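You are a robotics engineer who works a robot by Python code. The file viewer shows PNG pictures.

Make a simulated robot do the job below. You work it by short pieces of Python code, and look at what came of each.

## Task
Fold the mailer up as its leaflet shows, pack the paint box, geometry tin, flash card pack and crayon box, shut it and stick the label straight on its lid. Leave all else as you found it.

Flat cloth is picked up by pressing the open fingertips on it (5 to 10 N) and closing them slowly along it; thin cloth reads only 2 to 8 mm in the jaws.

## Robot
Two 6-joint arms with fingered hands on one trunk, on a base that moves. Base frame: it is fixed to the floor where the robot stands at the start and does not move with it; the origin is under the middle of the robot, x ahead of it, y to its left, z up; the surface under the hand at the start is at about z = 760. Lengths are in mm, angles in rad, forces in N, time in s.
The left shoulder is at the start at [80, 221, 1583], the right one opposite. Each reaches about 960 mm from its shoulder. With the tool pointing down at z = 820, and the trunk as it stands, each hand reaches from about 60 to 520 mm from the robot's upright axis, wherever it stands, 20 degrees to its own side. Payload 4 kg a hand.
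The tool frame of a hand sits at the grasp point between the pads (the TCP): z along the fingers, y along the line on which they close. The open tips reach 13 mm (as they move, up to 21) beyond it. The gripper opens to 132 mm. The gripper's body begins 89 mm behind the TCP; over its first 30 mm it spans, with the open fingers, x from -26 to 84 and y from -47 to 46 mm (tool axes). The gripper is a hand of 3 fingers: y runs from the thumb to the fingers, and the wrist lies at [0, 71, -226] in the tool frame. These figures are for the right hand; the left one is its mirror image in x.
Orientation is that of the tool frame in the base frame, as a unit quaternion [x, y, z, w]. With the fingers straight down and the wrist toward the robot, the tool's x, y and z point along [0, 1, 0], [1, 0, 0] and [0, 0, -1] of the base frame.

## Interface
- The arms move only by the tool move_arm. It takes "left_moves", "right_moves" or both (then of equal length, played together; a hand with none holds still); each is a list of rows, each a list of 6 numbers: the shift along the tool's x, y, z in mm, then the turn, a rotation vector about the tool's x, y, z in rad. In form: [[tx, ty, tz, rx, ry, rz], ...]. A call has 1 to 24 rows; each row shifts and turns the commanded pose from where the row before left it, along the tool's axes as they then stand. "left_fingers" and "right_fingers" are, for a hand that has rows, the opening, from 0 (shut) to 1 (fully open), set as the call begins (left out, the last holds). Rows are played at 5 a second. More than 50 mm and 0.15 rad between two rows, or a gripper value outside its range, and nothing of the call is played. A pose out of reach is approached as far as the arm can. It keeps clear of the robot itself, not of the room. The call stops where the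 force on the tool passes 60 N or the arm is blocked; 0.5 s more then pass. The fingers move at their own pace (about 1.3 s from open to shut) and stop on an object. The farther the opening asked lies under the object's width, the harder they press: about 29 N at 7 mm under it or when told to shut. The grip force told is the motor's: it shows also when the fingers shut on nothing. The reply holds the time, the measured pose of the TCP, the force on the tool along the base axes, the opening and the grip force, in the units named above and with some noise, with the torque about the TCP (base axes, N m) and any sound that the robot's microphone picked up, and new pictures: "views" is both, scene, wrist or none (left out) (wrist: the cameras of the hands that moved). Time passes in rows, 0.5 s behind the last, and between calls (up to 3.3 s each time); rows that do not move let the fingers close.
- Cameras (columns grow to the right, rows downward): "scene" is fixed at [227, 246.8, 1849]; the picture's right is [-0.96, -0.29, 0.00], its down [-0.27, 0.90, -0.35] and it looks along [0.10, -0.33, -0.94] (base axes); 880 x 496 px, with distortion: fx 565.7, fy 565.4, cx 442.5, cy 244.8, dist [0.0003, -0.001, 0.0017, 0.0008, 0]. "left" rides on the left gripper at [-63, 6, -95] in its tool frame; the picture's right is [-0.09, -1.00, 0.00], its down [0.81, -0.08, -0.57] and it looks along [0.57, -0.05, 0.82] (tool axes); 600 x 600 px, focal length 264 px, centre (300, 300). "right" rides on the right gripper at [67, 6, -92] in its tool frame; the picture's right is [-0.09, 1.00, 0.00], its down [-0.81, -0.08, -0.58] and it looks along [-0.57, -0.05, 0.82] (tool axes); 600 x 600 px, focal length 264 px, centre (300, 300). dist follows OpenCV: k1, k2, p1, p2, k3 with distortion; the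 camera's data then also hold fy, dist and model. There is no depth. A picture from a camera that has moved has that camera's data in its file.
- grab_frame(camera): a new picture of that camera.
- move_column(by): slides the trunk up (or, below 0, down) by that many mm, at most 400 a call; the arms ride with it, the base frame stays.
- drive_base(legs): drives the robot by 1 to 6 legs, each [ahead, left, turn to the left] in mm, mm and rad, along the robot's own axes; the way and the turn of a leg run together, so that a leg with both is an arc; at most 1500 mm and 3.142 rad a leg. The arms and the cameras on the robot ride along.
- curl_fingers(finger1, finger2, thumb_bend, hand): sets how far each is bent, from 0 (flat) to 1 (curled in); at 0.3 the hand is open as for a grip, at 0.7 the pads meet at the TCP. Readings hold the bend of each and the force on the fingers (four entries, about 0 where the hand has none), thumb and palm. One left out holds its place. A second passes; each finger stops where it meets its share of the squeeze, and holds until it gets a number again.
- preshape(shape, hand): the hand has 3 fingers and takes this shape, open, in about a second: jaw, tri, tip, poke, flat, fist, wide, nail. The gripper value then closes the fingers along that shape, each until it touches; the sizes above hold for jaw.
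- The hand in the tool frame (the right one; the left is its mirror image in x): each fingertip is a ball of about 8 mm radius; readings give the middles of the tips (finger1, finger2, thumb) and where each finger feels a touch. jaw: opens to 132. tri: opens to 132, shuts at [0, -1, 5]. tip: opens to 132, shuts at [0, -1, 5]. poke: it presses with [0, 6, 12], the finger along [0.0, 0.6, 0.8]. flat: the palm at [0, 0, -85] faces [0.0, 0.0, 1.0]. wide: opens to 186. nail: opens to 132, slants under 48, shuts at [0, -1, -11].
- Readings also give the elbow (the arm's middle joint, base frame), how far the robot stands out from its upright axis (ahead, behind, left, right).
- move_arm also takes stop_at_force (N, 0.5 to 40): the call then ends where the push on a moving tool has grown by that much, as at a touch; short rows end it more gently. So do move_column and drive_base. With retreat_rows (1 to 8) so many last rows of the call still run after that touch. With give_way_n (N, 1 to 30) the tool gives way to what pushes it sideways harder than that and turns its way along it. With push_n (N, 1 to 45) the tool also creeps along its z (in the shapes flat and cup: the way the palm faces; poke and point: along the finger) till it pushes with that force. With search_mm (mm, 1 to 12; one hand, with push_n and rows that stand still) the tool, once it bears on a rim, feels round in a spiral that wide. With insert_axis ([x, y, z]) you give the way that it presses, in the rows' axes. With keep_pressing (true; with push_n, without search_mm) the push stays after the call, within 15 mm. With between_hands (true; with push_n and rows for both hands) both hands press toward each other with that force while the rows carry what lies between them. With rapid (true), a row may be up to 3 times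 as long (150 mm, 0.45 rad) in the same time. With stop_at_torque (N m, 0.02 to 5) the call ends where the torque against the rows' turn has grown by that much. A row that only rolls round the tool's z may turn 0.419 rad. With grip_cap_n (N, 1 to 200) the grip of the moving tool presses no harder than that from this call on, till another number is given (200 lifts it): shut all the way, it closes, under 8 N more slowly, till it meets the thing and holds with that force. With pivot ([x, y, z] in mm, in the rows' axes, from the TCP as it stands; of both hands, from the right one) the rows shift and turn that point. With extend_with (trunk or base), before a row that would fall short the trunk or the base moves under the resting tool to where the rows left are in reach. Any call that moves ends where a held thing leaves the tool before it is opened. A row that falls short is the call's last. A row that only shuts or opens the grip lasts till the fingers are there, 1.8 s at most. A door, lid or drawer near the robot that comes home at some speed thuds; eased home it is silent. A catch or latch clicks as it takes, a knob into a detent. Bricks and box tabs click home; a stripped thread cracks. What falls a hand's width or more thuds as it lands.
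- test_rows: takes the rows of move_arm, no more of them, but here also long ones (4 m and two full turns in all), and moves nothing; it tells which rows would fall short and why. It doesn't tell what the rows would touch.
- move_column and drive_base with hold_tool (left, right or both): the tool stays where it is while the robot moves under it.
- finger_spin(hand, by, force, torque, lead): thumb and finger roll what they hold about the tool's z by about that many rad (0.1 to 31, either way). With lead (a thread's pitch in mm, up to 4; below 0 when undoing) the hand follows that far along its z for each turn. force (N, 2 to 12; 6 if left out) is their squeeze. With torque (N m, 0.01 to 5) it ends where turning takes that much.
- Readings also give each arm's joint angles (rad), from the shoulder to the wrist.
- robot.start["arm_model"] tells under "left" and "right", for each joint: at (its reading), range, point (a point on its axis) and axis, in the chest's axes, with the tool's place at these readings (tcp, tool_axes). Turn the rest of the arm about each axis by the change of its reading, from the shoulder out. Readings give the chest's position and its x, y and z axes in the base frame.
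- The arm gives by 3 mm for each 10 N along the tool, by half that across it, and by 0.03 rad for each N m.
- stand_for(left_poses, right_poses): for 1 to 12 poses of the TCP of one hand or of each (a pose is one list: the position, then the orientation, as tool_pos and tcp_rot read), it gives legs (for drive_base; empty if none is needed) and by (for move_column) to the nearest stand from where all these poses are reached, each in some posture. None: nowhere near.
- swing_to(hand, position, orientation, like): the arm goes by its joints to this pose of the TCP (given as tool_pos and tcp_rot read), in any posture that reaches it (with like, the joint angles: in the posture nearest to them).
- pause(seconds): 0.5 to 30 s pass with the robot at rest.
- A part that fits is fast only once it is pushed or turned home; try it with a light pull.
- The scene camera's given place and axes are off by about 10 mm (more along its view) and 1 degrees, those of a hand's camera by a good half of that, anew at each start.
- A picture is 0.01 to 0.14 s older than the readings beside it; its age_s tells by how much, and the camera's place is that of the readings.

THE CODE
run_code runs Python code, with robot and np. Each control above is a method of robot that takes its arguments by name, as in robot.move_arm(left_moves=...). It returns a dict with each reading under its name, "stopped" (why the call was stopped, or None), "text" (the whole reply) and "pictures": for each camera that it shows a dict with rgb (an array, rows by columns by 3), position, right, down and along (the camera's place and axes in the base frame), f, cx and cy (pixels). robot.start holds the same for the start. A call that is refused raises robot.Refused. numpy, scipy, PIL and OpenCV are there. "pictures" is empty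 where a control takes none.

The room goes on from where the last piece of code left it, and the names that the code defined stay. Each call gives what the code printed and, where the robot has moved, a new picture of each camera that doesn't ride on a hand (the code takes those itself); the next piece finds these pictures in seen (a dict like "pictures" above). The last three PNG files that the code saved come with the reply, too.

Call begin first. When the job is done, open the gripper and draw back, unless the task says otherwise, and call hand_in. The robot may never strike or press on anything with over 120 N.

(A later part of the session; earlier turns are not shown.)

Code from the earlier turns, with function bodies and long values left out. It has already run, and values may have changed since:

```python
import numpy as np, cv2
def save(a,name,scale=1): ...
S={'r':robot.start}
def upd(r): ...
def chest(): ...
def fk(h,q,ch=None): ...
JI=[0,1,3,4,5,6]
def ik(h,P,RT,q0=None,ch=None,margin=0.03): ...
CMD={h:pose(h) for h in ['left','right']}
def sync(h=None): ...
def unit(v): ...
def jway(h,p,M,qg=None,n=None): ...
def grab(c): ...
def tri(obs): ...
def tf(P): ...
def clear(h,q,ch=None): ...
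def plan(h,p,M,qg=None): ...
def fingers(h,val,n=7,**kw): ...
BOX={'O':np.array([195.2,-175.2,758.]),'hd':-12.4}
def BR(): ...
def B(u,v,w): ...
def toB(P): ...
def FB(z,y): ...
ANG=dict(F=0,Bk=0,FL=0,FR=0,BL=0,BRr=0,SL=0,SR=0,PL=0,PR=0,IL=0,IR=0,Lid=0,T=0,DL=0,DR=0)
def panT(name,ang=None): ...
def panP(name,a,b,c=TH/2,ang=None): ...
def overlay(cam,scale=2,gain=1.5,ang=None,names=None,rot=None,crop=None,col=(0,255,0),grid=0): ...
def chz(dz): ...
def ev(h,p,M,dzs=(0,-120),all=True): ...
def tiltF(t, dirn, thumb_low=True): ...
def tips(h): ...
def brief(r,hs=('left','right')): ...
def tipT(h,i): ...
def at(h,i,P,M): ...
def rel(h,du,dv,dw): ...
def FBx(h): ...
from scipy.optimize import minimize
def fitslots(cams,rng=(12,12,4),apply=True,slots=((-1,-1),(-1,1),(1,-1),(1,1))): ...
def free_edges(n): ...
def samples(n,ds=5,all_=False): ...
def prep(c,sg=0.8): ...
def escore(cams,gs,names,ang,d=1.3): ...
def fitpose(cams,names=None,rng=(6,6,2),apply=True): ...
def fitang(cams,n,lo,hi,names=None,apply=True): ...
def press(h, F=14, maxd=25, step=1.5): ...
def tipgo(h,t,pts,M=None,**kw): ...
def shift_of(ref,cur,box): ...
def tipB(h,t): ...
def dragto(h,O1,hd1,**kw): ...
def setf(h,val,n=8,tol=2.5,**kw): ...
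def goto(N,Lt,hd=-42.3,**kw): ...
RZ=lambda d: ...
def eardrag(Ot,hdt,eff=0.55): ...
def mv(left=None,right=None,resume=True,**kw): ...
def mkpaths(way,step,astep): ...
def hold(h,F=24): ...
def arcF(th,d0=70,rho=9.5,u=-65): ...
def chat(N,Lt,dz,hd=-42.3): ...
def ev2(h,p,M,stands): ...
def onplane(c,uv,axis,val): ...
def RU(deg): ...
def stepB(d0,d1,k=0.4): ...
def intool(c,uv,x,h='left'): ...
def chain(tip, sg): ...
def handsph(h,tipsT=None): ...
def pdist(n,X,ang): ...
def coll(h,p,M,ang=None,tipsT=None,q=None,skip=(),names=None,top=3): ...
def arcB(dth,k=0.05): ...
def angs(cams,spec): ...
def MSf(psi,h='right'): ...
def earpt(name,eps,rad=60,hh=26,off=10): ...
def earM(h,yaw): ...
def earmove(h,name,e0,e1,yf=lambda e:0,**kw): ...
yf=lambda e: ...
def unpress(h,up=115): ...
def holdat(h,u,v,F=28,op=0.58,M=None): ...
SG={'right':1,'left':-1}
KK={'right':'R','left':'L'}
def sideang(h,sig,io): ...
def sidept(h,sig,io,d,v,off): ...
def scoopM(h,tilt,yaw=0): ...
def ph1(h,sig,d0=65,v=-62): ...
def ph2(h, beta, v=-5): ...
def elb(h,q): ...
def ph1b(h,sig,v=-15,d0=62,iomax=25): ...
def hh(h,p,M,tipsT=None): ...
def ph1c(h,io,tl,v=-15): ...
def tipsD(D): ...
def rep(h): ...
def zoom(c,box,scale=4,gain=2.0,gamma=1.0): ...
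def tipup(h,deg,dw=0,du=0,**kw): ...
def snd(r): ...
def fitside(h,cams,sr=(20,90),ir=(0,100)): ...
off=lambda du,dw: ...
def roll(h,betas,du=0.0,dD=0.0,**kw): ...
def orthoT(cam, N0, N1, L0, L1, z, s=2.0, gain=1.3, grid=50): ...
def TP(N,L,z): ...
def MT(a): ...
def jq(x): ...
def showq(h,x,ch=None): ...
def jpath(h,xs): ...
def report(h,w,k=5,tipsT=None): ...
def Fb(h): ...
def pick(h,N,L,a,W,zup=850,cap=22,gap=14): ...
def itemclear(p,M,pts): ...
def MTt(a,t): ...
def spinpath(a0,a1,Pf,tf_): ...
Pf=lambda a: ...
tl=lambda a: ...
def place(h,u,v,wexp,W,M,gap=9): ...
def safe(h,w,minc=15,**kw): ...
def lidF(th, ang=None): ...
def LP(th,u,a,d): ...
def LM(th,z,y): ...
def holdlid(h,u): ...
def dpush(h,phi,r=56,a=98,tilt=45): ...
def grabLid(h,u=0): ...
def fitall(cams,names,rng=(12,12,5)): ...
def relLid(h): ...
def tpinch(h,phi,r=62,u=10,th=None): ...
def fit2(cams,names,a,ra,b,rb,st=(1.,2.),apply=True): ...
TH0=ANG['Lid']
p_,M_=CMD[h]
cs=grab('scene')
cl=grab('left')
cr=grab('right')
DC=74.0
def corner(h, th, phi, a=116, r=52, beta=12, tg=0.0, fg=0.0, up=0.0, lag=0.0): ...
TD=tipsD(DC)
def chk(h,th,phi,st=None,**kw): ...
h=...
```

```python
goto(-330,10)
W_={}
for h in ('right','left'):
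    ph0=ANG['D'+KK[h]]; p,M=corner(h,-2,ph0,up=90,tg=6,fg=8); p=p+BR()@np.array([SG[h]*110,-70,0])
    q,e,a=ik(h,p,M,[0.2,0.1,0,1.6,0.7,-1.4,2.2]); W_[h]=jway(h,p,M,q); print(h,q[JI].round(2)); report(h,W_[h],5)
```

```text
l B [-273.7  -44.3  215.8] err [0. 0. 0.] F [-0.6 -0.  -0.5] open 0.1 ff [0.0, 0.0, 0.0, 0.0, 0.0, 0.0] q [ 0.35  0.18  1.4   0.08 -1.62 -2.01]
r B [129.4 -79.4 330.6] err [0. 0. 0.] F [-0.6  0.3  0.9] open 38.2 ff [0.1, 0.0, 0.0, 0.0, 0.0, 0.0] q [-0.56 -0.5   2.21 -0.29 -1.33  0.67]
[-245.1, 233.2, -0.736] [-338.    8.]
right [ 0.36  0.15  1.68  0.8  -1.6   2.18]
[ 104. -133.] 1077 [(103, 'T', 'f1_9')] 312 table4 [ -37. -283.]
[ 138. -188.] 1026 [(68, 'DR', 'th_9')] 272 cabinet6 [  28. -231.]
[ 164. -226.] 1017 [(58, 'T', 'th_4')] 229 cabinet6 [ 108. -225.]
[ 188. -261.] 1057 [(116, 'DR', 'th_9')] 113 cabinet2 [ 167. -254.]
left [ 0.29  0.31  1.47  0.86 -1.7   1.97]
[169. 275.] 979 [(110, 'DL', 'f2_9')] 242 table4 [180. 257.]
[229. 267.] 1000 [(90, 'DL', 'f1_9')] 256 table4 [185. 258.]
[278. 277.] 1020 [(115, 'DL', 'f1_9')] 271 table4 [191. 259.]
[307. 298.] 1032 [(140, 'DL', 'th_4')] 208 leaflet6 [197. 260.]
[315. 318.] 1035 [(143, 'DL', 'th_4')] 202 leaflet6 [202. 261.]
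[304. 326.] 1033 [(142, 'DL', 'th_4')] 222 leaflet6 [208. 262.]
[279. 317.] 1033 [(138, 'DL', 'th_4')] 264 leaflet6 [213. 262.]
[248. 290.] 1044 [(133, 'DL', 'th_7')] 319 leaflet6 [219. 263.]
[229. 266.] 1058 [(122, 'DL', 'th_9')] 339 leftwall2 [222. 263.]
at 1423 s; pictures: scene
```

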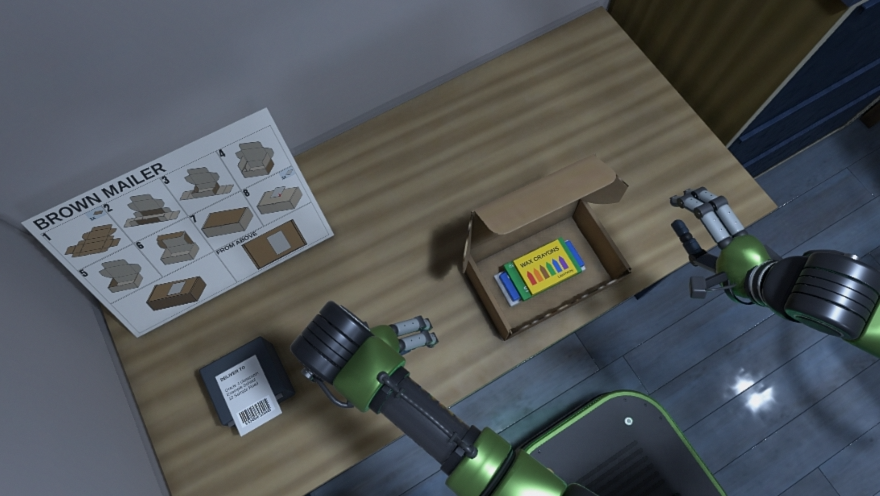

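```python
safe('right',W_['right'],minc=40,step=35,astep=0.13,rf=(DC-17)/132)
safe('left',W_['left'],minc=40,step=35,astep=0.13,lf=(DC-17)/132)
for h in ('right','left'):
    safe(h,[corner(h,-2,ANG['D'+KK[h]],up=70,tg=7,fg=8)],minc=20,still=1)
print(S['r']['left_fingertips'],S['r']['right_fingertips'])
cs=grab('scene'); cl=grab('left'); cr=grab('right')
x=fitpose([cl],names=['base','SL','SR','F','DL','DR','T','Lid'],rng=(6,6,1),apply=False)
x=fitpose([cr],names=['base','SL','SR','F','DL','DR','T','Lid'],rng=(6,6,1),apply=False)
save(overlay(cr,1.6,1.2),'b.png'); save(overlay(cl,1.6,1.3),'c.png')
```

```text
safe (55, 'DR', 'th_8') 113 cabinet2 q [ 0.36  0.15  1.68  0.8  -1.6   2.18]
safe (90, 'DL', 'f1_9') 201 leaflet6 q [ 0.29  0.3   1.47  0.86 -1.7   1.96]
safe (33, 'Lid', 'th_9') 127 cabinet2 q [ 0.09  0.28  1.47  0.72 -1.33  2.32]
safe (34, 'T', 'th_9') 304 backwall5 q [ 0.04  0.41  1.26  0.82 -1.43  2.07]
[[-12.3, 36.6, 4.8], [12.4, 36.8, 5.1], [0.1, -38.3, 3.8]] [[12.3, 35.8, 4.8], [-12.5, 36.5, 4.8], [0.5, -37.5, 4.1]]
pose fit [-3.86 -6.98 -3.54] [ 136.9 -120.6  759. ] -46.18
pose fit [ 4.55 -1.7   0.57] [ 136.9 -120.6  759. ] -46.18
at 1444 s; pictures: scene, b.png, c.png
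```

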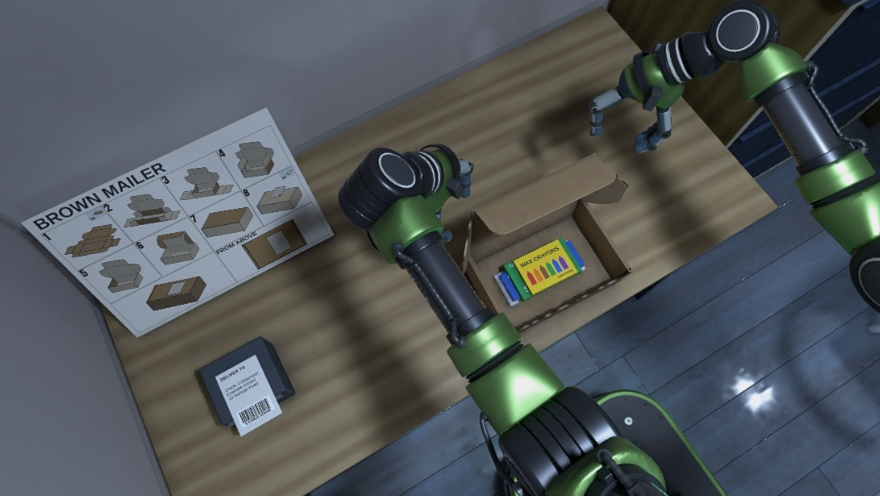

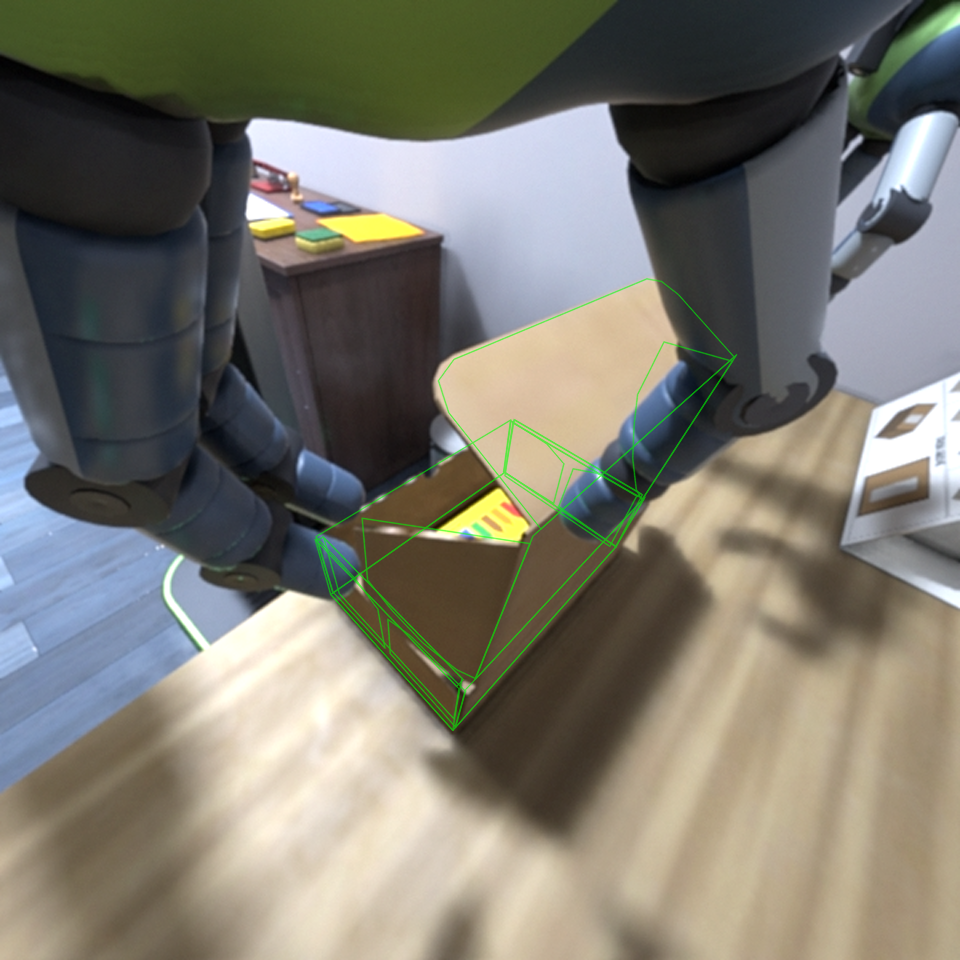

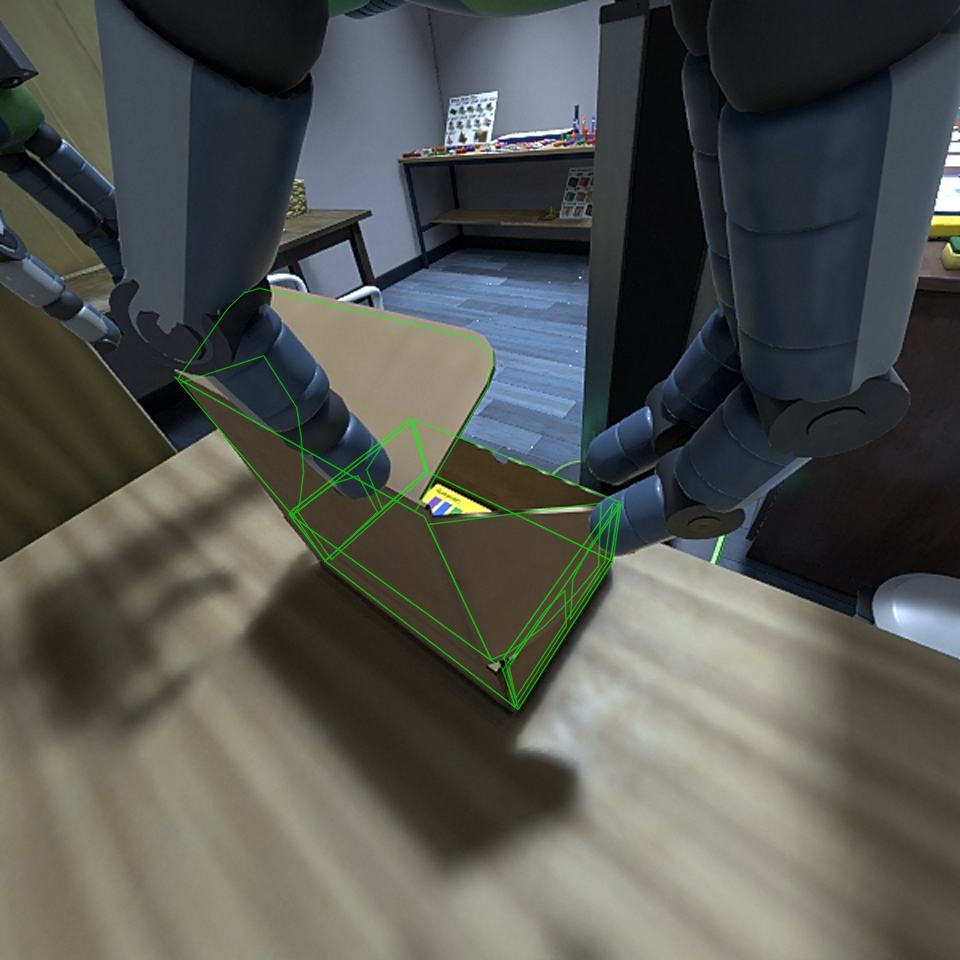

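```python
def both(fl,fr=None,**kw):
    fr=fr or fl
    kw.setdefault('quiet',True); kw.setdefault('still',3); kw.setdefault('step',4)
    r=mv(left=fl('left'),right=fr('right'),**kw); snd(r)
    print('L',FBx('left').round(1),S['r']['left_finger forces'],'R',FBx('right').round(1),S['r']['right_finger forces']); return r
ANG['DR']=64
both(lambda h:[corner(h,-2,ANG['D'+KK[h]],up=25,tg=7,fg=8),corner(h,-2,ANG['D'+KK[h]],up=0,tg=7,fg=8)],step=8)
both(lambda h:[corner(h,-2,62 if h=='left' else 64,tg=5)])
for ph in (72,80,86):
    both(lambda h:[corner(h,-2,ph,tg=4)],rs=False)
cs=grab('scene'); cl=grab('left'); cr=grab('right')
ANG['DL']=ANG['DR']=86
save(overlay(cr,1.6,1.2),'b.png'); save(overlay(cl,1.6,1.3),'c.png'); save(overlay(cs,4,1.5,crop=(420,80,700,360)),'a.png')
```

```text
L [ 0.  -0.3  0.7] [0.1, 0.1, 0.1, 0.0, 0.0, 0.1] R [-0.6  0.3 -0.8] [0.0, 0.0, 0.0, 0.0, 0.0, 0.0]
L [-0.4  1.  -1. ] [0.0, 0.9, 0.0, 0.0, 0.0, 0.0] R [-0.4  0.3 -0.4] [0.0, 0.1, 0.0, 0.0, 0.0, 0.0]
L [-1.5  0.2 -0.1] [0.0, 1.3, 0.0, 0.1, 0.0, 0.0] R [ 0.4 -0.1  0.5] [0.1, 0.6, 0.0, 0.0, 0.0, 0.0]
L [-1.   0.1 -0.7] [0.1, 1.6, 0.0, 0.0, 0.1, 0.1] R [1.1 0.4 0.5] [0.0, 1.0, 0.0, 0.1, 0.1, 0.0]
L [-2.9  0.2 -1.9] [0.0, 1.7, 0.0, 0.1, 0.0, 0.1] R [ 1.6  0.  -0.2] [0.1, 1.1, 0.0, 0.0, 0.0, 0.0]
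at 1452 s; pictures: scene, b.png, c.png, a.png
```

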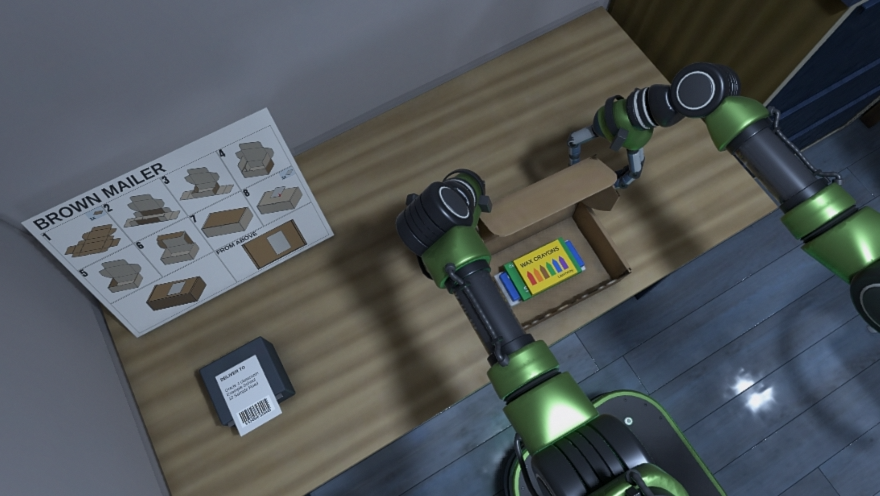

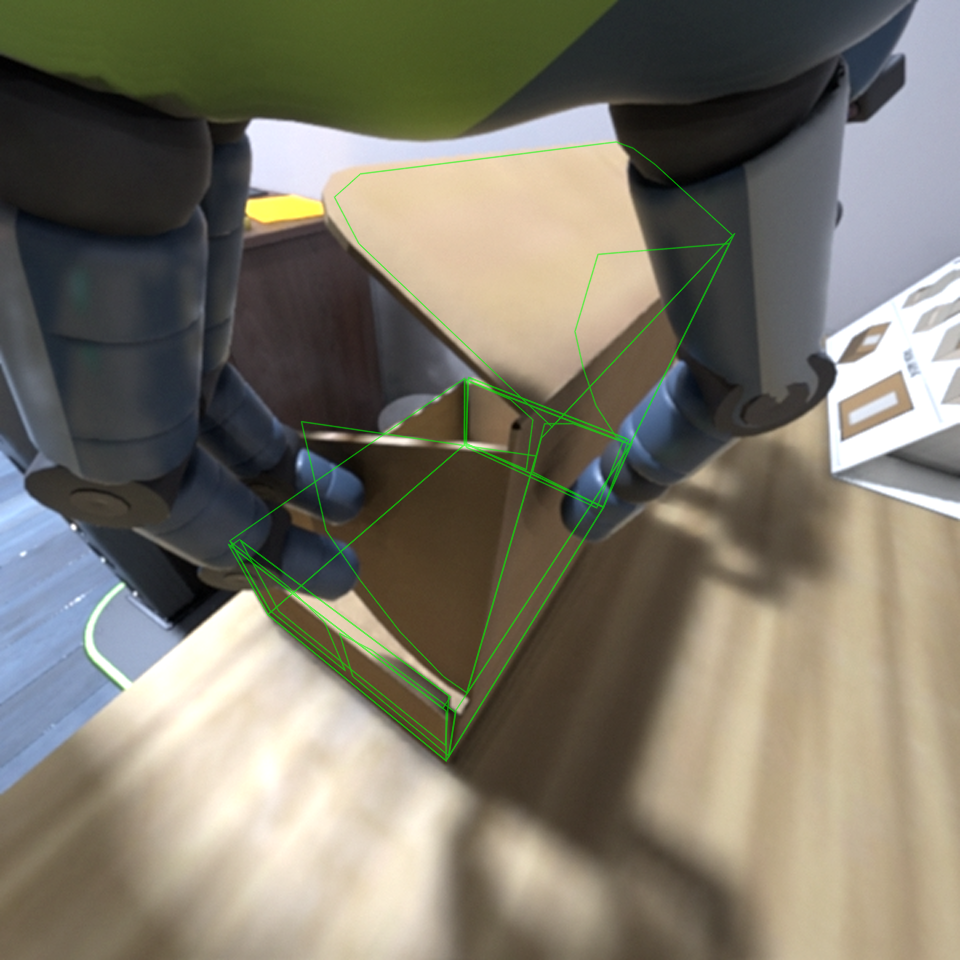

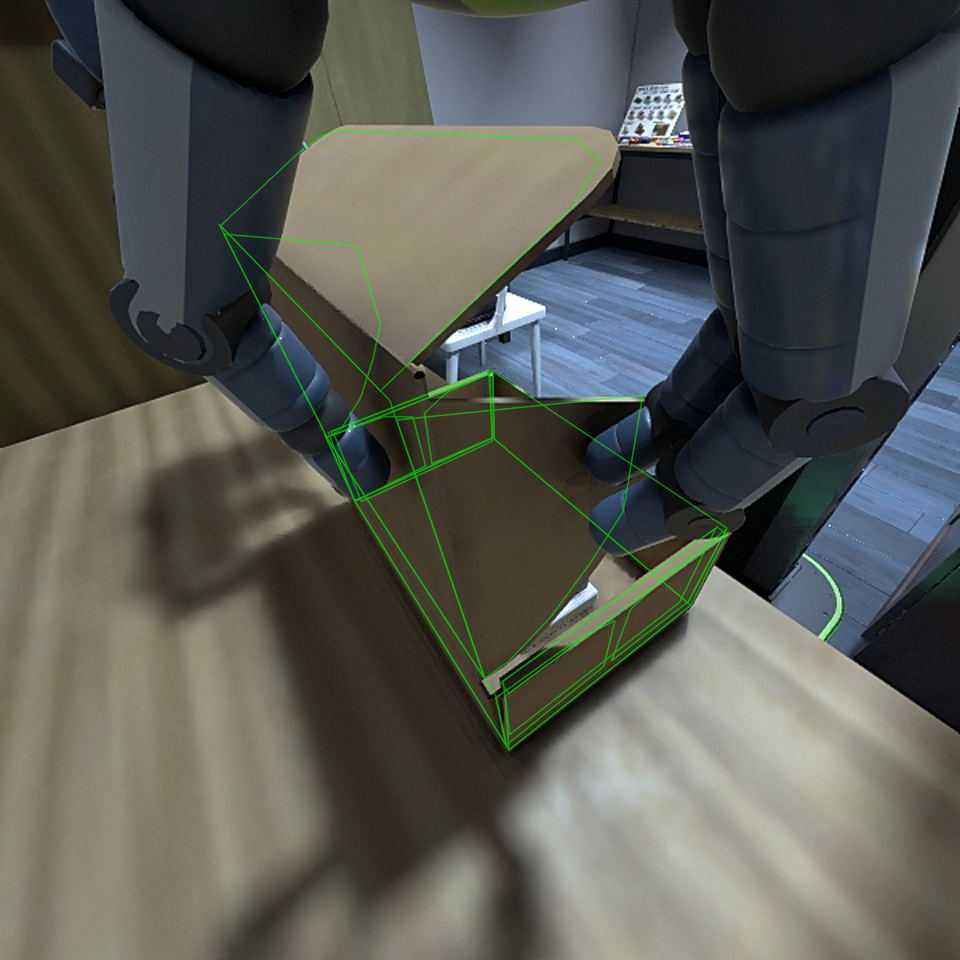

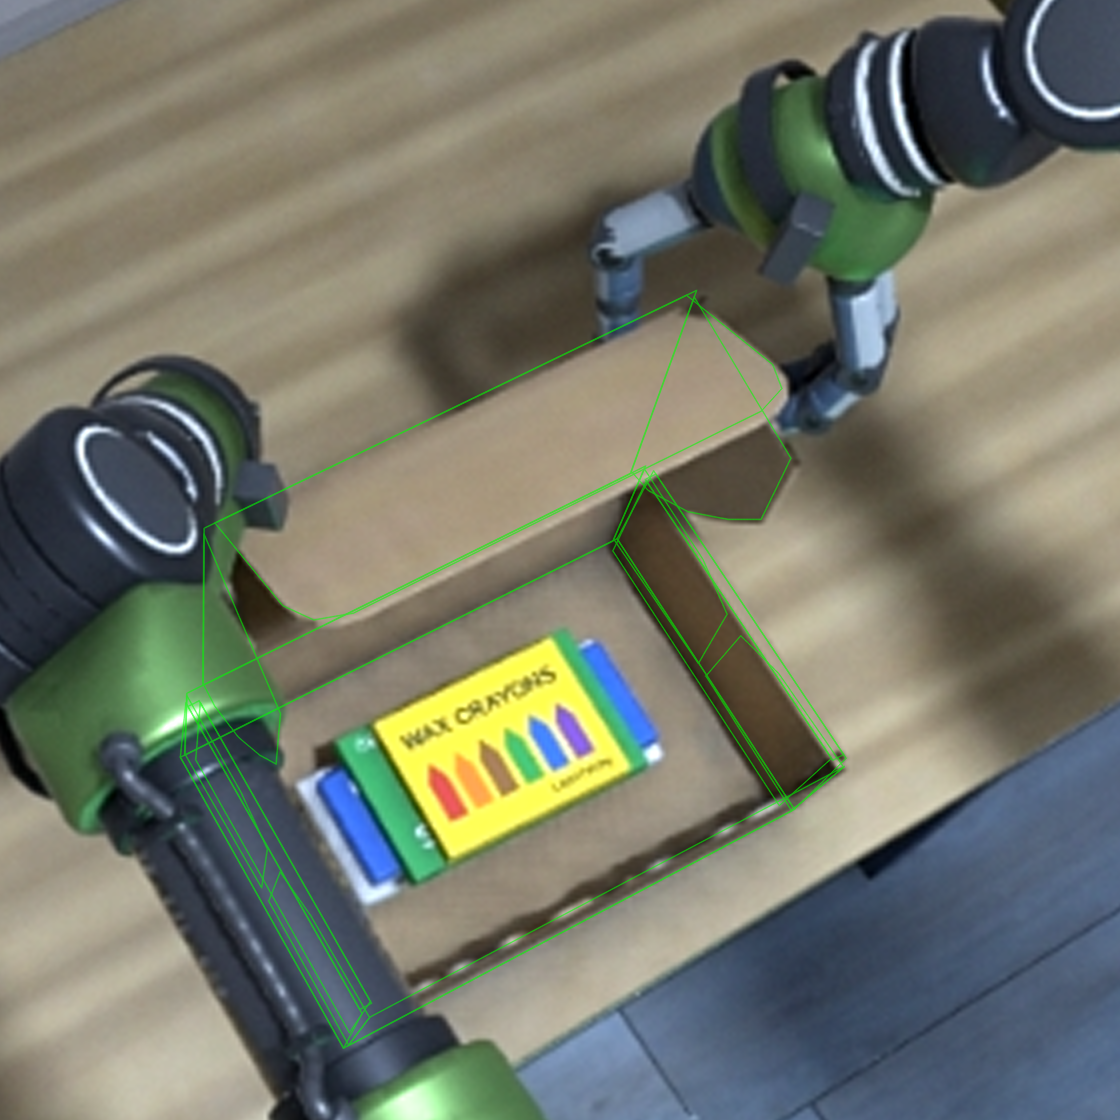

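```python
both(lambda h:[corner(h,-2,94,tg=2)],rs=False)
for th in (4,10,16,22):
    both(lambda h:[corner(h,th,94)],rs=False,astep=0.04)
cs=grab('scene'); cl=grab('left'); cr=grab('right')
ANG['DL']=ANG['DR']=91; ANG['Lid']=21
fit2([cs],['Lid','T','DR'],'Lid',(12,30),'DR',(80,102))
save(overlay(cr,1.6,1.2),'b.png'); save(overlay(cl,1.6,1.5),'c.png'); save(overlay(cs,4,1.5,crop=(420,80,700,360)),'a.png')
```

```text
L [-3.1  0.6  0.7] [0.0, 1.7, 0.0, 0.1, 0.1, 0.0] R [ 2.   0.7 -0.6] [0.0, 1.5, 0.0, 0.1, 0.0, 0.0]
L [-1.4  0.5 -0.3] [0.0, 1.2, 0.0, 0.0, 0.3, 0.1] R [ 1.5  0.9 -0.2] [0.0, 1.1, 0.1, 0.0, 0.0, 0.1]
L [-2.1  1.   0.9] [0.1, 1.3, 0.0, 0.0, 1.0, 0.1] R [ 1.3  0.3 -0.6] [0.1, 1.1, 0.1, 0.0, 0.0, 0.0]
L [-0.7  1.   1.4] [0.0, 1.2, 0.0, 0.1, 1.5, 0.0] R [ 0.2 -1.   0.3] [0.0, 1.2, 0.0, 0.0, 0.0, 0.0]
L [-1.1  0.6  0.4] [0.1, 1.0, 0.0, 0.0, 1.4, 0.0] R [1.1 0.  0.6] [0.1, 1.0, 0.1, 0.1, 0.0, 0.1]
[(78.9, 22.0, 80.0), (78.6, 22.0, 82.0), (78.4, 21.0, 80.0)]
at 1460 s; pictures: scene, b.png, c.png, a.png
```

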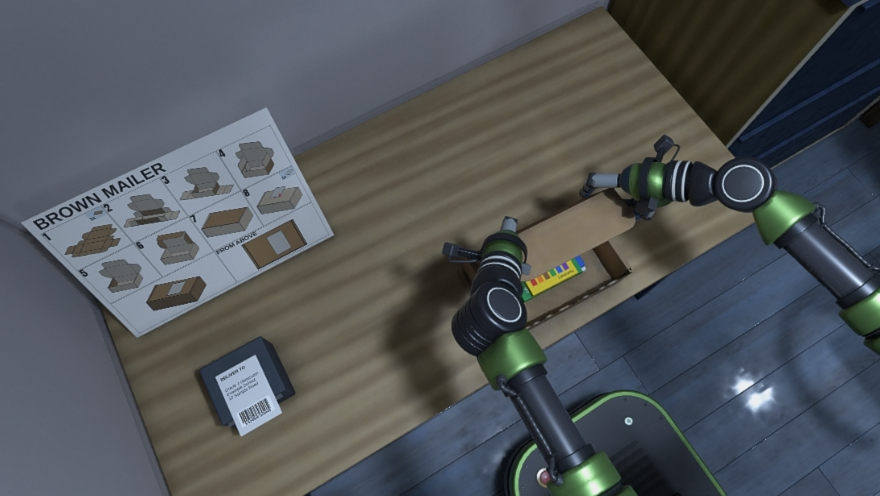

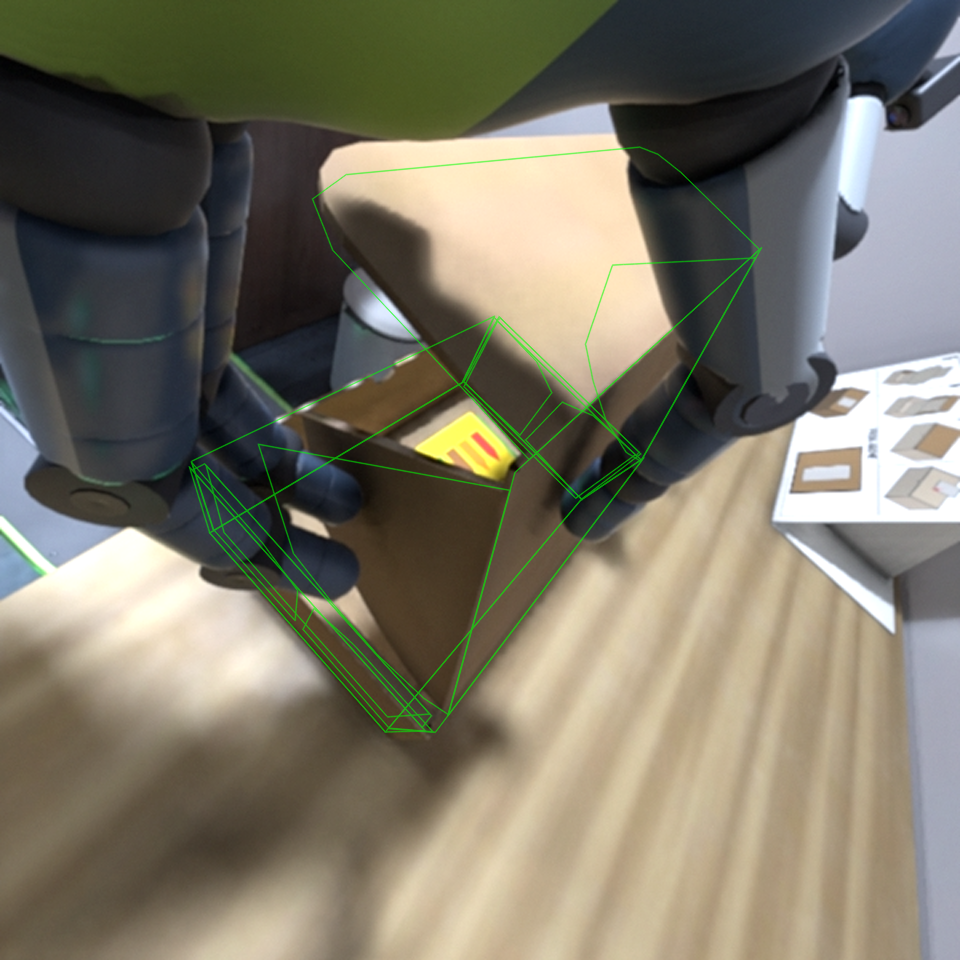

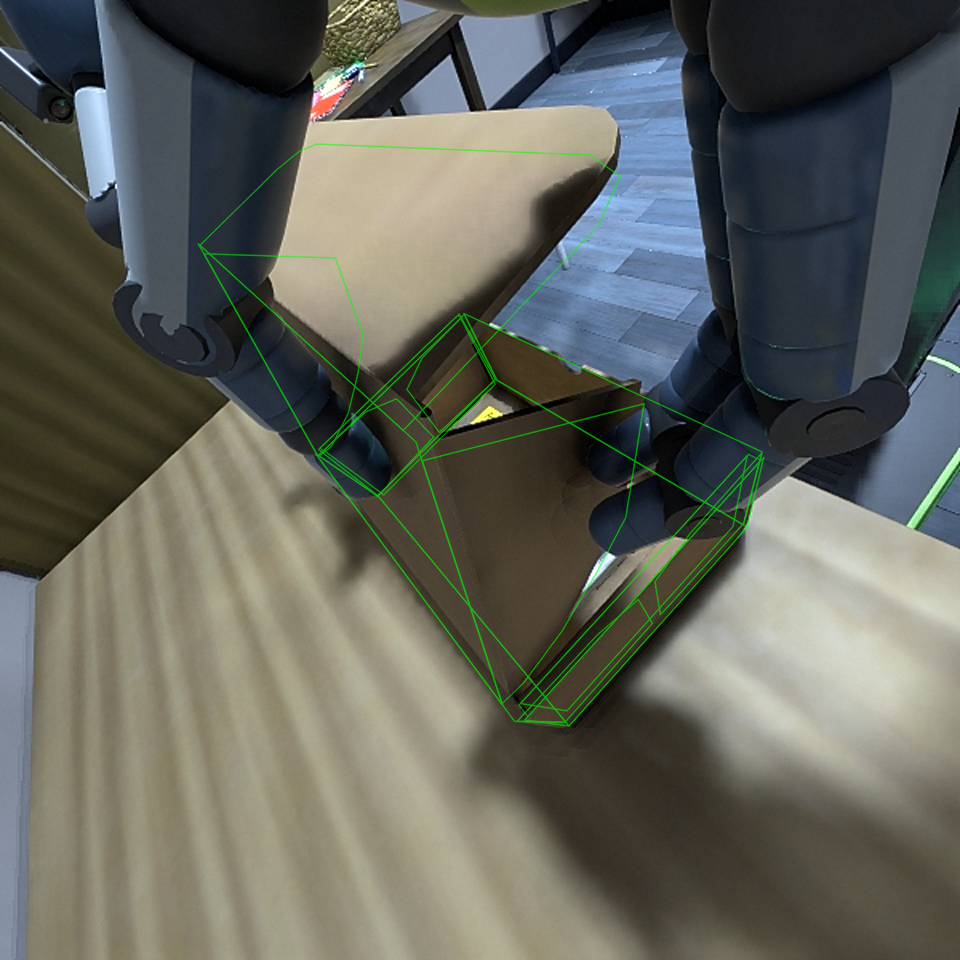

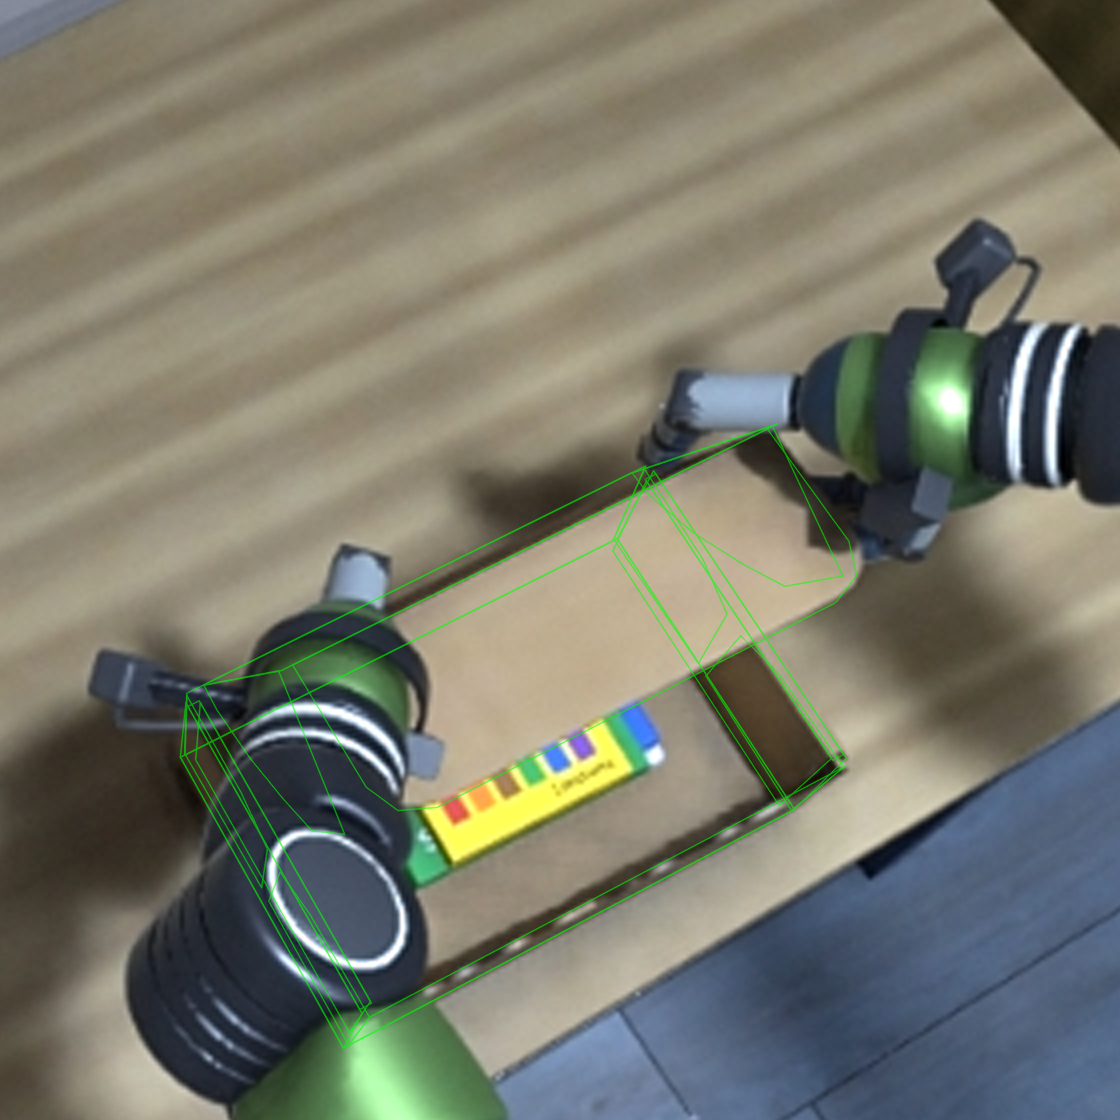

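```python
ANG['DR']=92
for th in (27,32,37,42):
    r=both(lambda h:[corner(h,th,94)],rs=False,astep=0.04)
    if max(np.abs(FBx('left')).max(),np.abs(FBx('right')).max())>6: break
cs=grab('scene'); cl=grab('left'); cr=grab('right')
ANG['Lid']=th-1
save(zoom(cr,(100,200,450,520),3,1.3,0.9),'b.png'); save(zoom(cl,(230,180,580,500),3,1.9,0.9),'c.png')
```

```text
L [-1.3  1.7  1.9] [0.0, 1.1, 0.0, 0.0, 1.7, 0.0] R [1.4 0.3 1.3] [0.0, 1.1, 0.0, 0.0, 0.0, 0.1]
L [-1.5  2.3  0.7] [0.0, 1.2, 0.0, 0.0, 2.2, 0.0] R [0.1 0.3 0. ] [0.0, 0.9, 0.0, 0.1, 0.1, 0.1]
L [0.  1.8 0.2] [0.0, 0.9, 0.0, 0.0, 1.7, 0.0] R [1.1 0.3 0.6] [0.0, 1.0, 0.1, 0.0, 0.3, 0.0]
L [-1.4  0.5  0.6] [0.1, 0.8, 0.0, 0.0, 1.0, 0.0] R [1.5 1.1 0.8] [0.1, 0.8, 0.0, 0.1, 0.9, 0.0]
at 1468 s; pictures: scene, b.png, c.png
```

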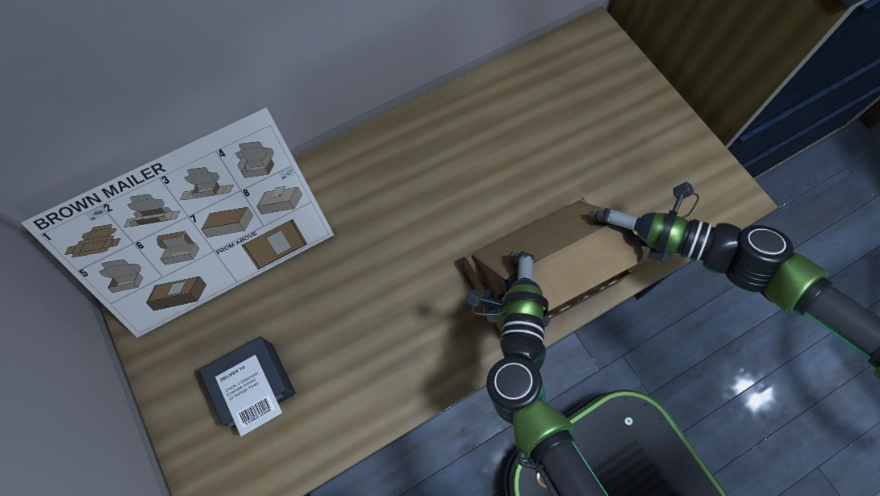

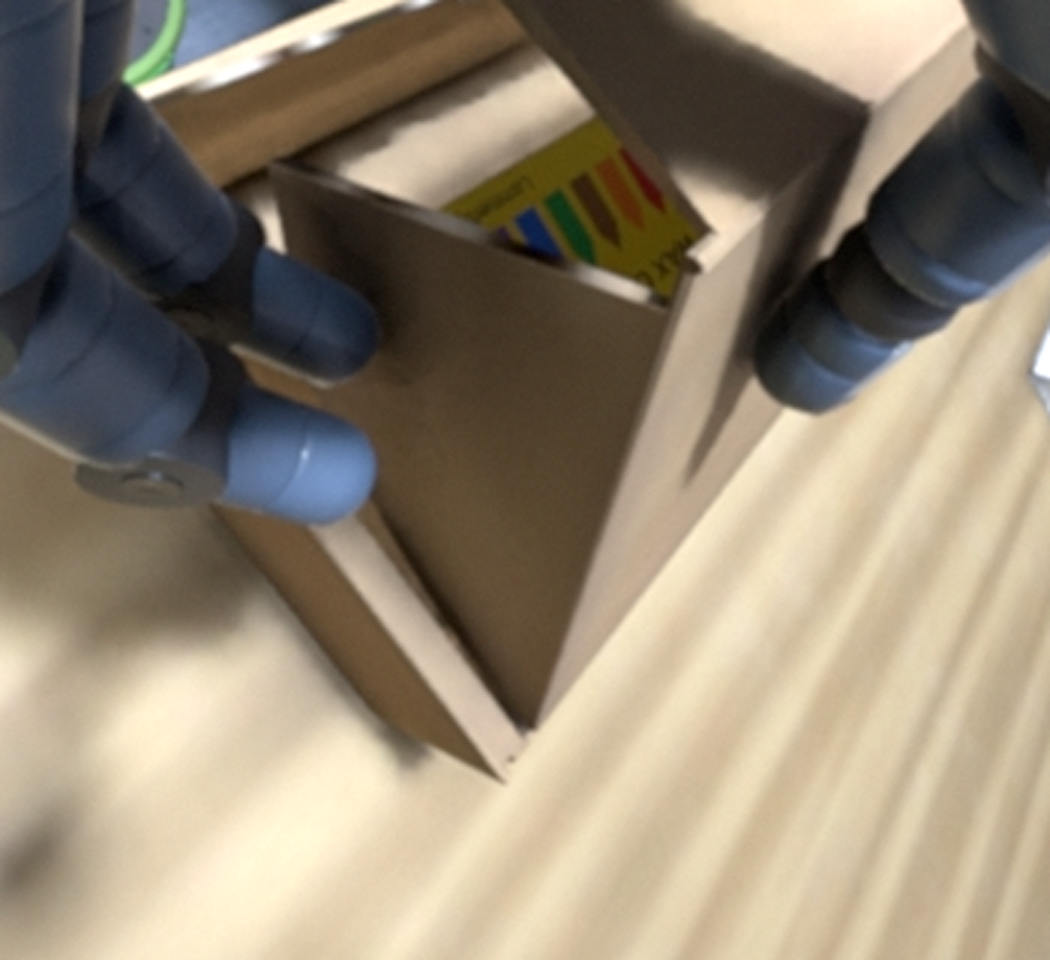

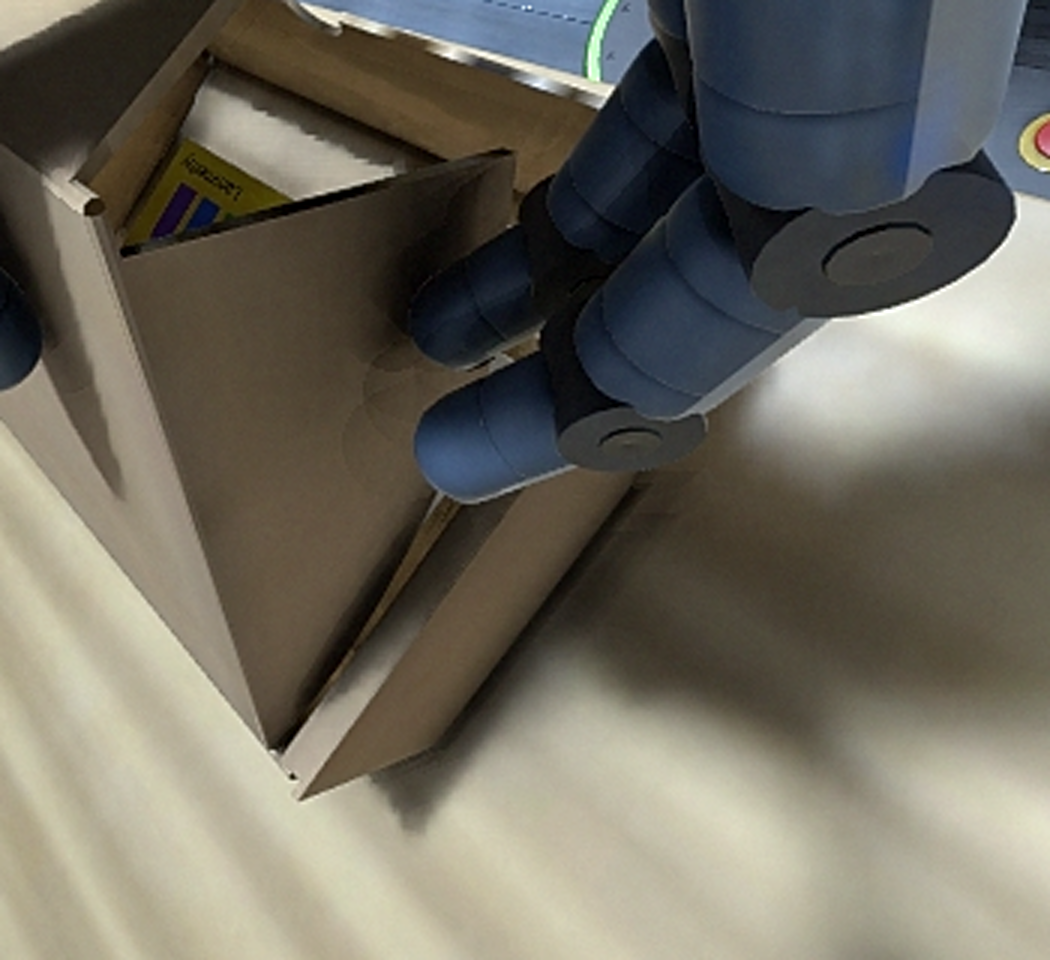

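```python
for th in (47,52,56,60):
    r=both(lambda h:[corner(h,th,93)],rs=False,astep=0.04)
    if max(np.abs(FBx('left')).max(),np.abs(FBx('right')).max())>6: break
both(lambda h:[corner(h,th,80)],rs=False,astep=0.04)
for t2 in (57,53,49):
    both(lambda h:[corner(h,t2,80)],rs=False,astep=0.04)
cs=grab('scene'); cl=grab('left'); cr=grab('right')
ANG['DL']=ANG['DR']=88
fit2([cs,cl,cr],['Lid','T'],'Lid',(40,64),'T',(60,80))
save(overlay(cr,1.6,1.2),'b.png'); save(overlay(cl,1.6,1.5),'c.png')
```

```text
L [-1.1  0.5  0.1] [0.0, 1.1, 0.0, 0.1, 0.5, 0.0] R [1.6 1.8 0.7] [0.0, 0.8, 0.0, 0.0, 1.5, 0.1]
L [-1.7  0.1  2.1] [0.1, 1.1, 0.0, 0.0, 1.1, 0.0] R [ 1.3 -0.2  0.9] [0.1, 1.1, 0.1, 0.0, 1.1, 0.0]
L [-0.9  1.   0.2] [0.0, 1.1, 0.0, 0.0, 1.0, 0.0] R [0.7 1.  0. ] [0.0, 1.3, 0.0, 0.1, 1.0, 0.0]
L [ 0.5  0.8 -0.5] [0.1, 0.9, 0.0, 0.0, 0.8, 0.0] R [1.8 0.7 1.1] [0.0, 1.3, 0.0, 0.0, 0.9, 0.0]
L [ 0.8 -0.6  0.6] [0.0, 0.0, 0.0, 0.0, 1.2, 0.0] R [-0.1 -0.1  0.9] [0.0, 0.0, 0.0, 0.0, 0.7, 0.0]
L [-0.8  0.5  0.2] [0.1, 0.0, 0.0, 0.1, 0.1, 0.0] R [-0.5  0.6  0.8] [0.0, 0.0, 0.0, 0.0, 0.3, 0.0]
L [ 0.3 -0.1 -0.8] [0.0, 0.1, 0.0, 0.0, 0.0, 0.0] R [-0.5  0.3  0.4] [0.1, 0.1, 0.0, 0.1, 0.0, 0.0]
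L [ 0.2  0.6 -0.2] [0.0, 0.0, 0.0, 0.1, 0.1, 0.0] R [ 0.5 -0.3  0.1] [0.0, 0.0, 0.1, 0.1, 0.1, 0.1]
[(120.7, 52.0, 60.0), (118.7, 51.0, 60.0), (115.2, 53.0, 60.0)]
at 1479 s; pictures: scene, b.png, c.png
```

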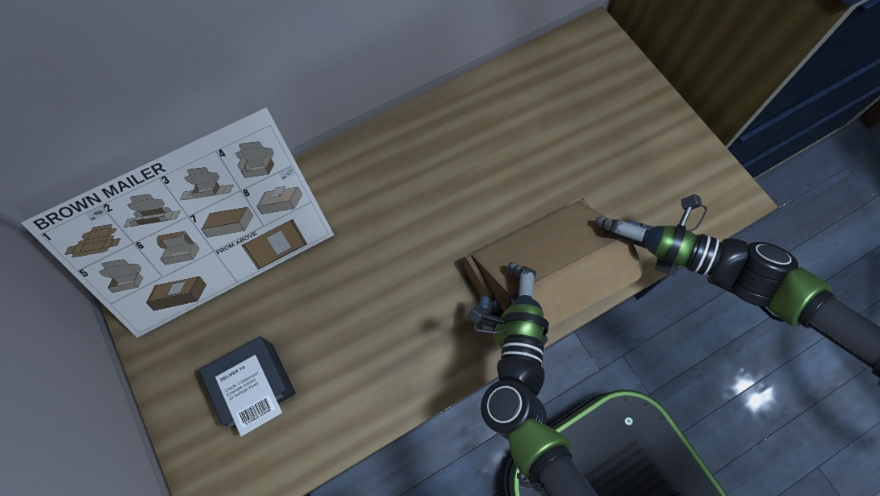

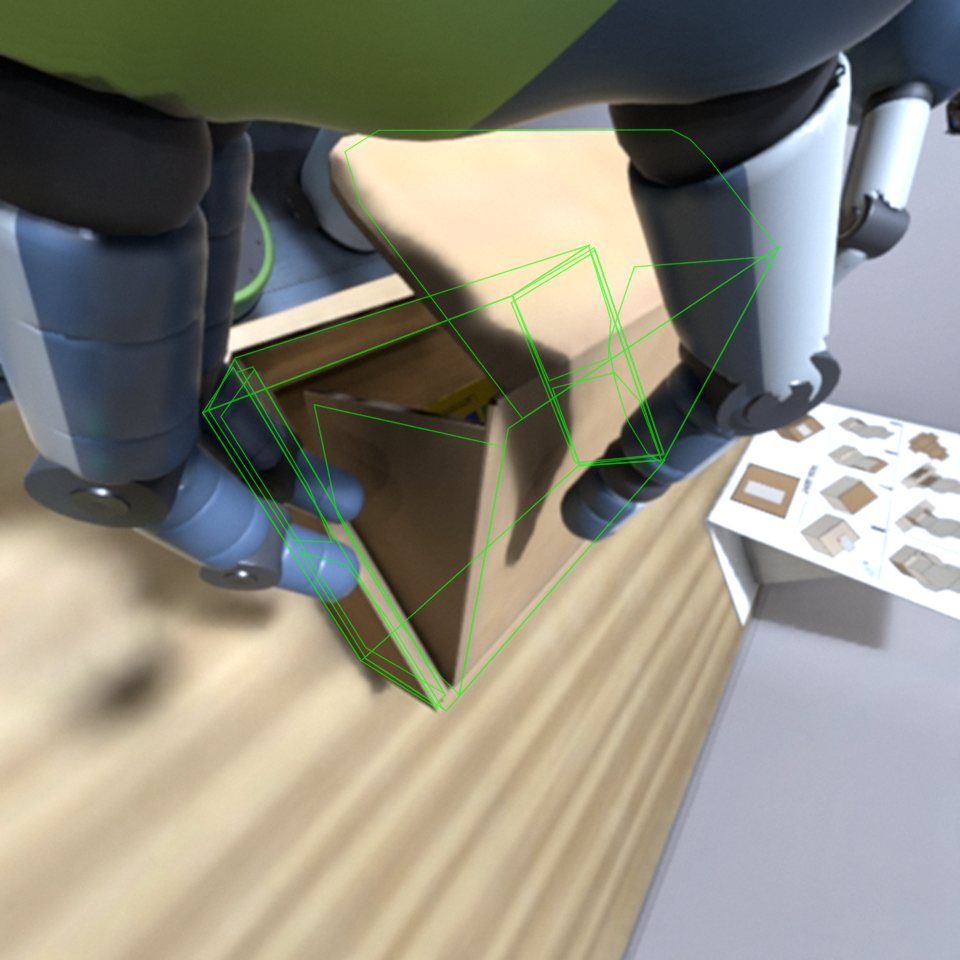

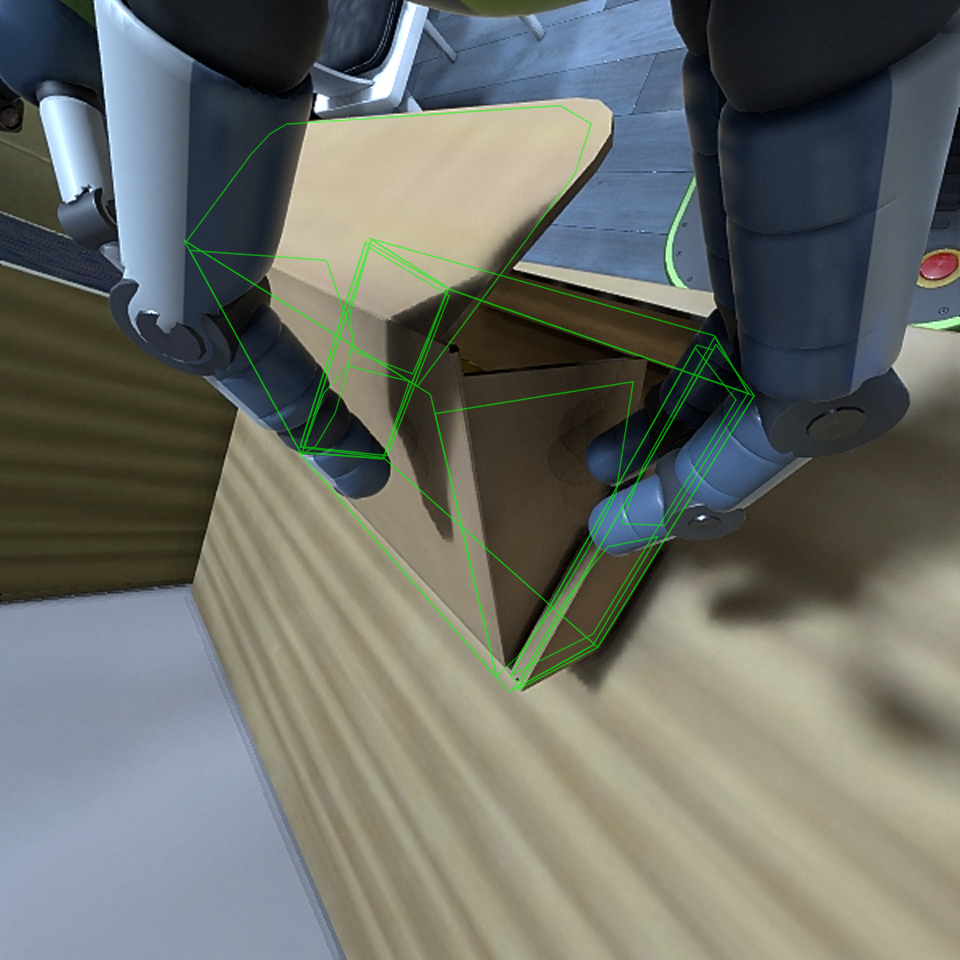

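```python
mv(left=[rel('left',-12,8,14),rel('left',-60,20,40),rel('left',-120,10,50)],right=[rel('right',12,8,14),rel('right',60,20,40),rel('right',120,10,50)],step=12,quiet=True,still=2)
cs=grab('scene'); cl=grab('left'); cr=grab('right')
ANG.update(Lid=53,T=68)
def fitN(cams,names,keys,pose=True,sc=None):
    O0,h0=BOX['O'].copy(),BOX['hd']; R0=BR(); a0=dict(ANG); n=len(keys)
    def f(x,gs,d):
        if pose: BOX['O']=O0+R0@np.array([x[n],x[n+1],0]); BOX['hd']=h0+x[n+2]*0.4
        for k,v in zip(keys,x): ANG[k]=a0[k]+v*(sc or {}).get(k,1)
        return -escore(cams,gs,names,ANG,d)
    x=np.zeros(n+3*pose)
    for s_,d,st in ((2.0,3.0,2.0),(1.0,1.6,1.0)):
        gs=[prep(c,s_) for c in cams]
        x=minimize(f,x,args=(gs,d),method='Nelder-Mead',options=dict(initial_simplex=np.vstack([x,x+st*np.eye(len(x))]),xatol=0.1,fatol=0.1,maxfev=400)).x
    v=f(x,gs,d); print({k:round(ANG[k],1) for k in keys},x[n:].round(1),round(-v))
fitN([cs,cl,cr],['base','SL','SR','F','Lid','T','DL','DR'],['Lid','T','Bk','F'],sc={'T':2})
save(overlay(cs,4,1.5,crop=(420,130,700,380)),'a.png'); save(overlay(cr,1.6,1.2),'b.png'); save(overlay(cl,1.6,1.5),'c.png')
```

```text
{'Lid': np.float64(47.4), 'T': np.float64(64.7), 'Bk': np.float64(91.9), 'F': np.float64(87.4)} [-0.3 -1.2  1.8] 500
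at 1483 s; pictures: scene, a.png, b.png, c.png
```

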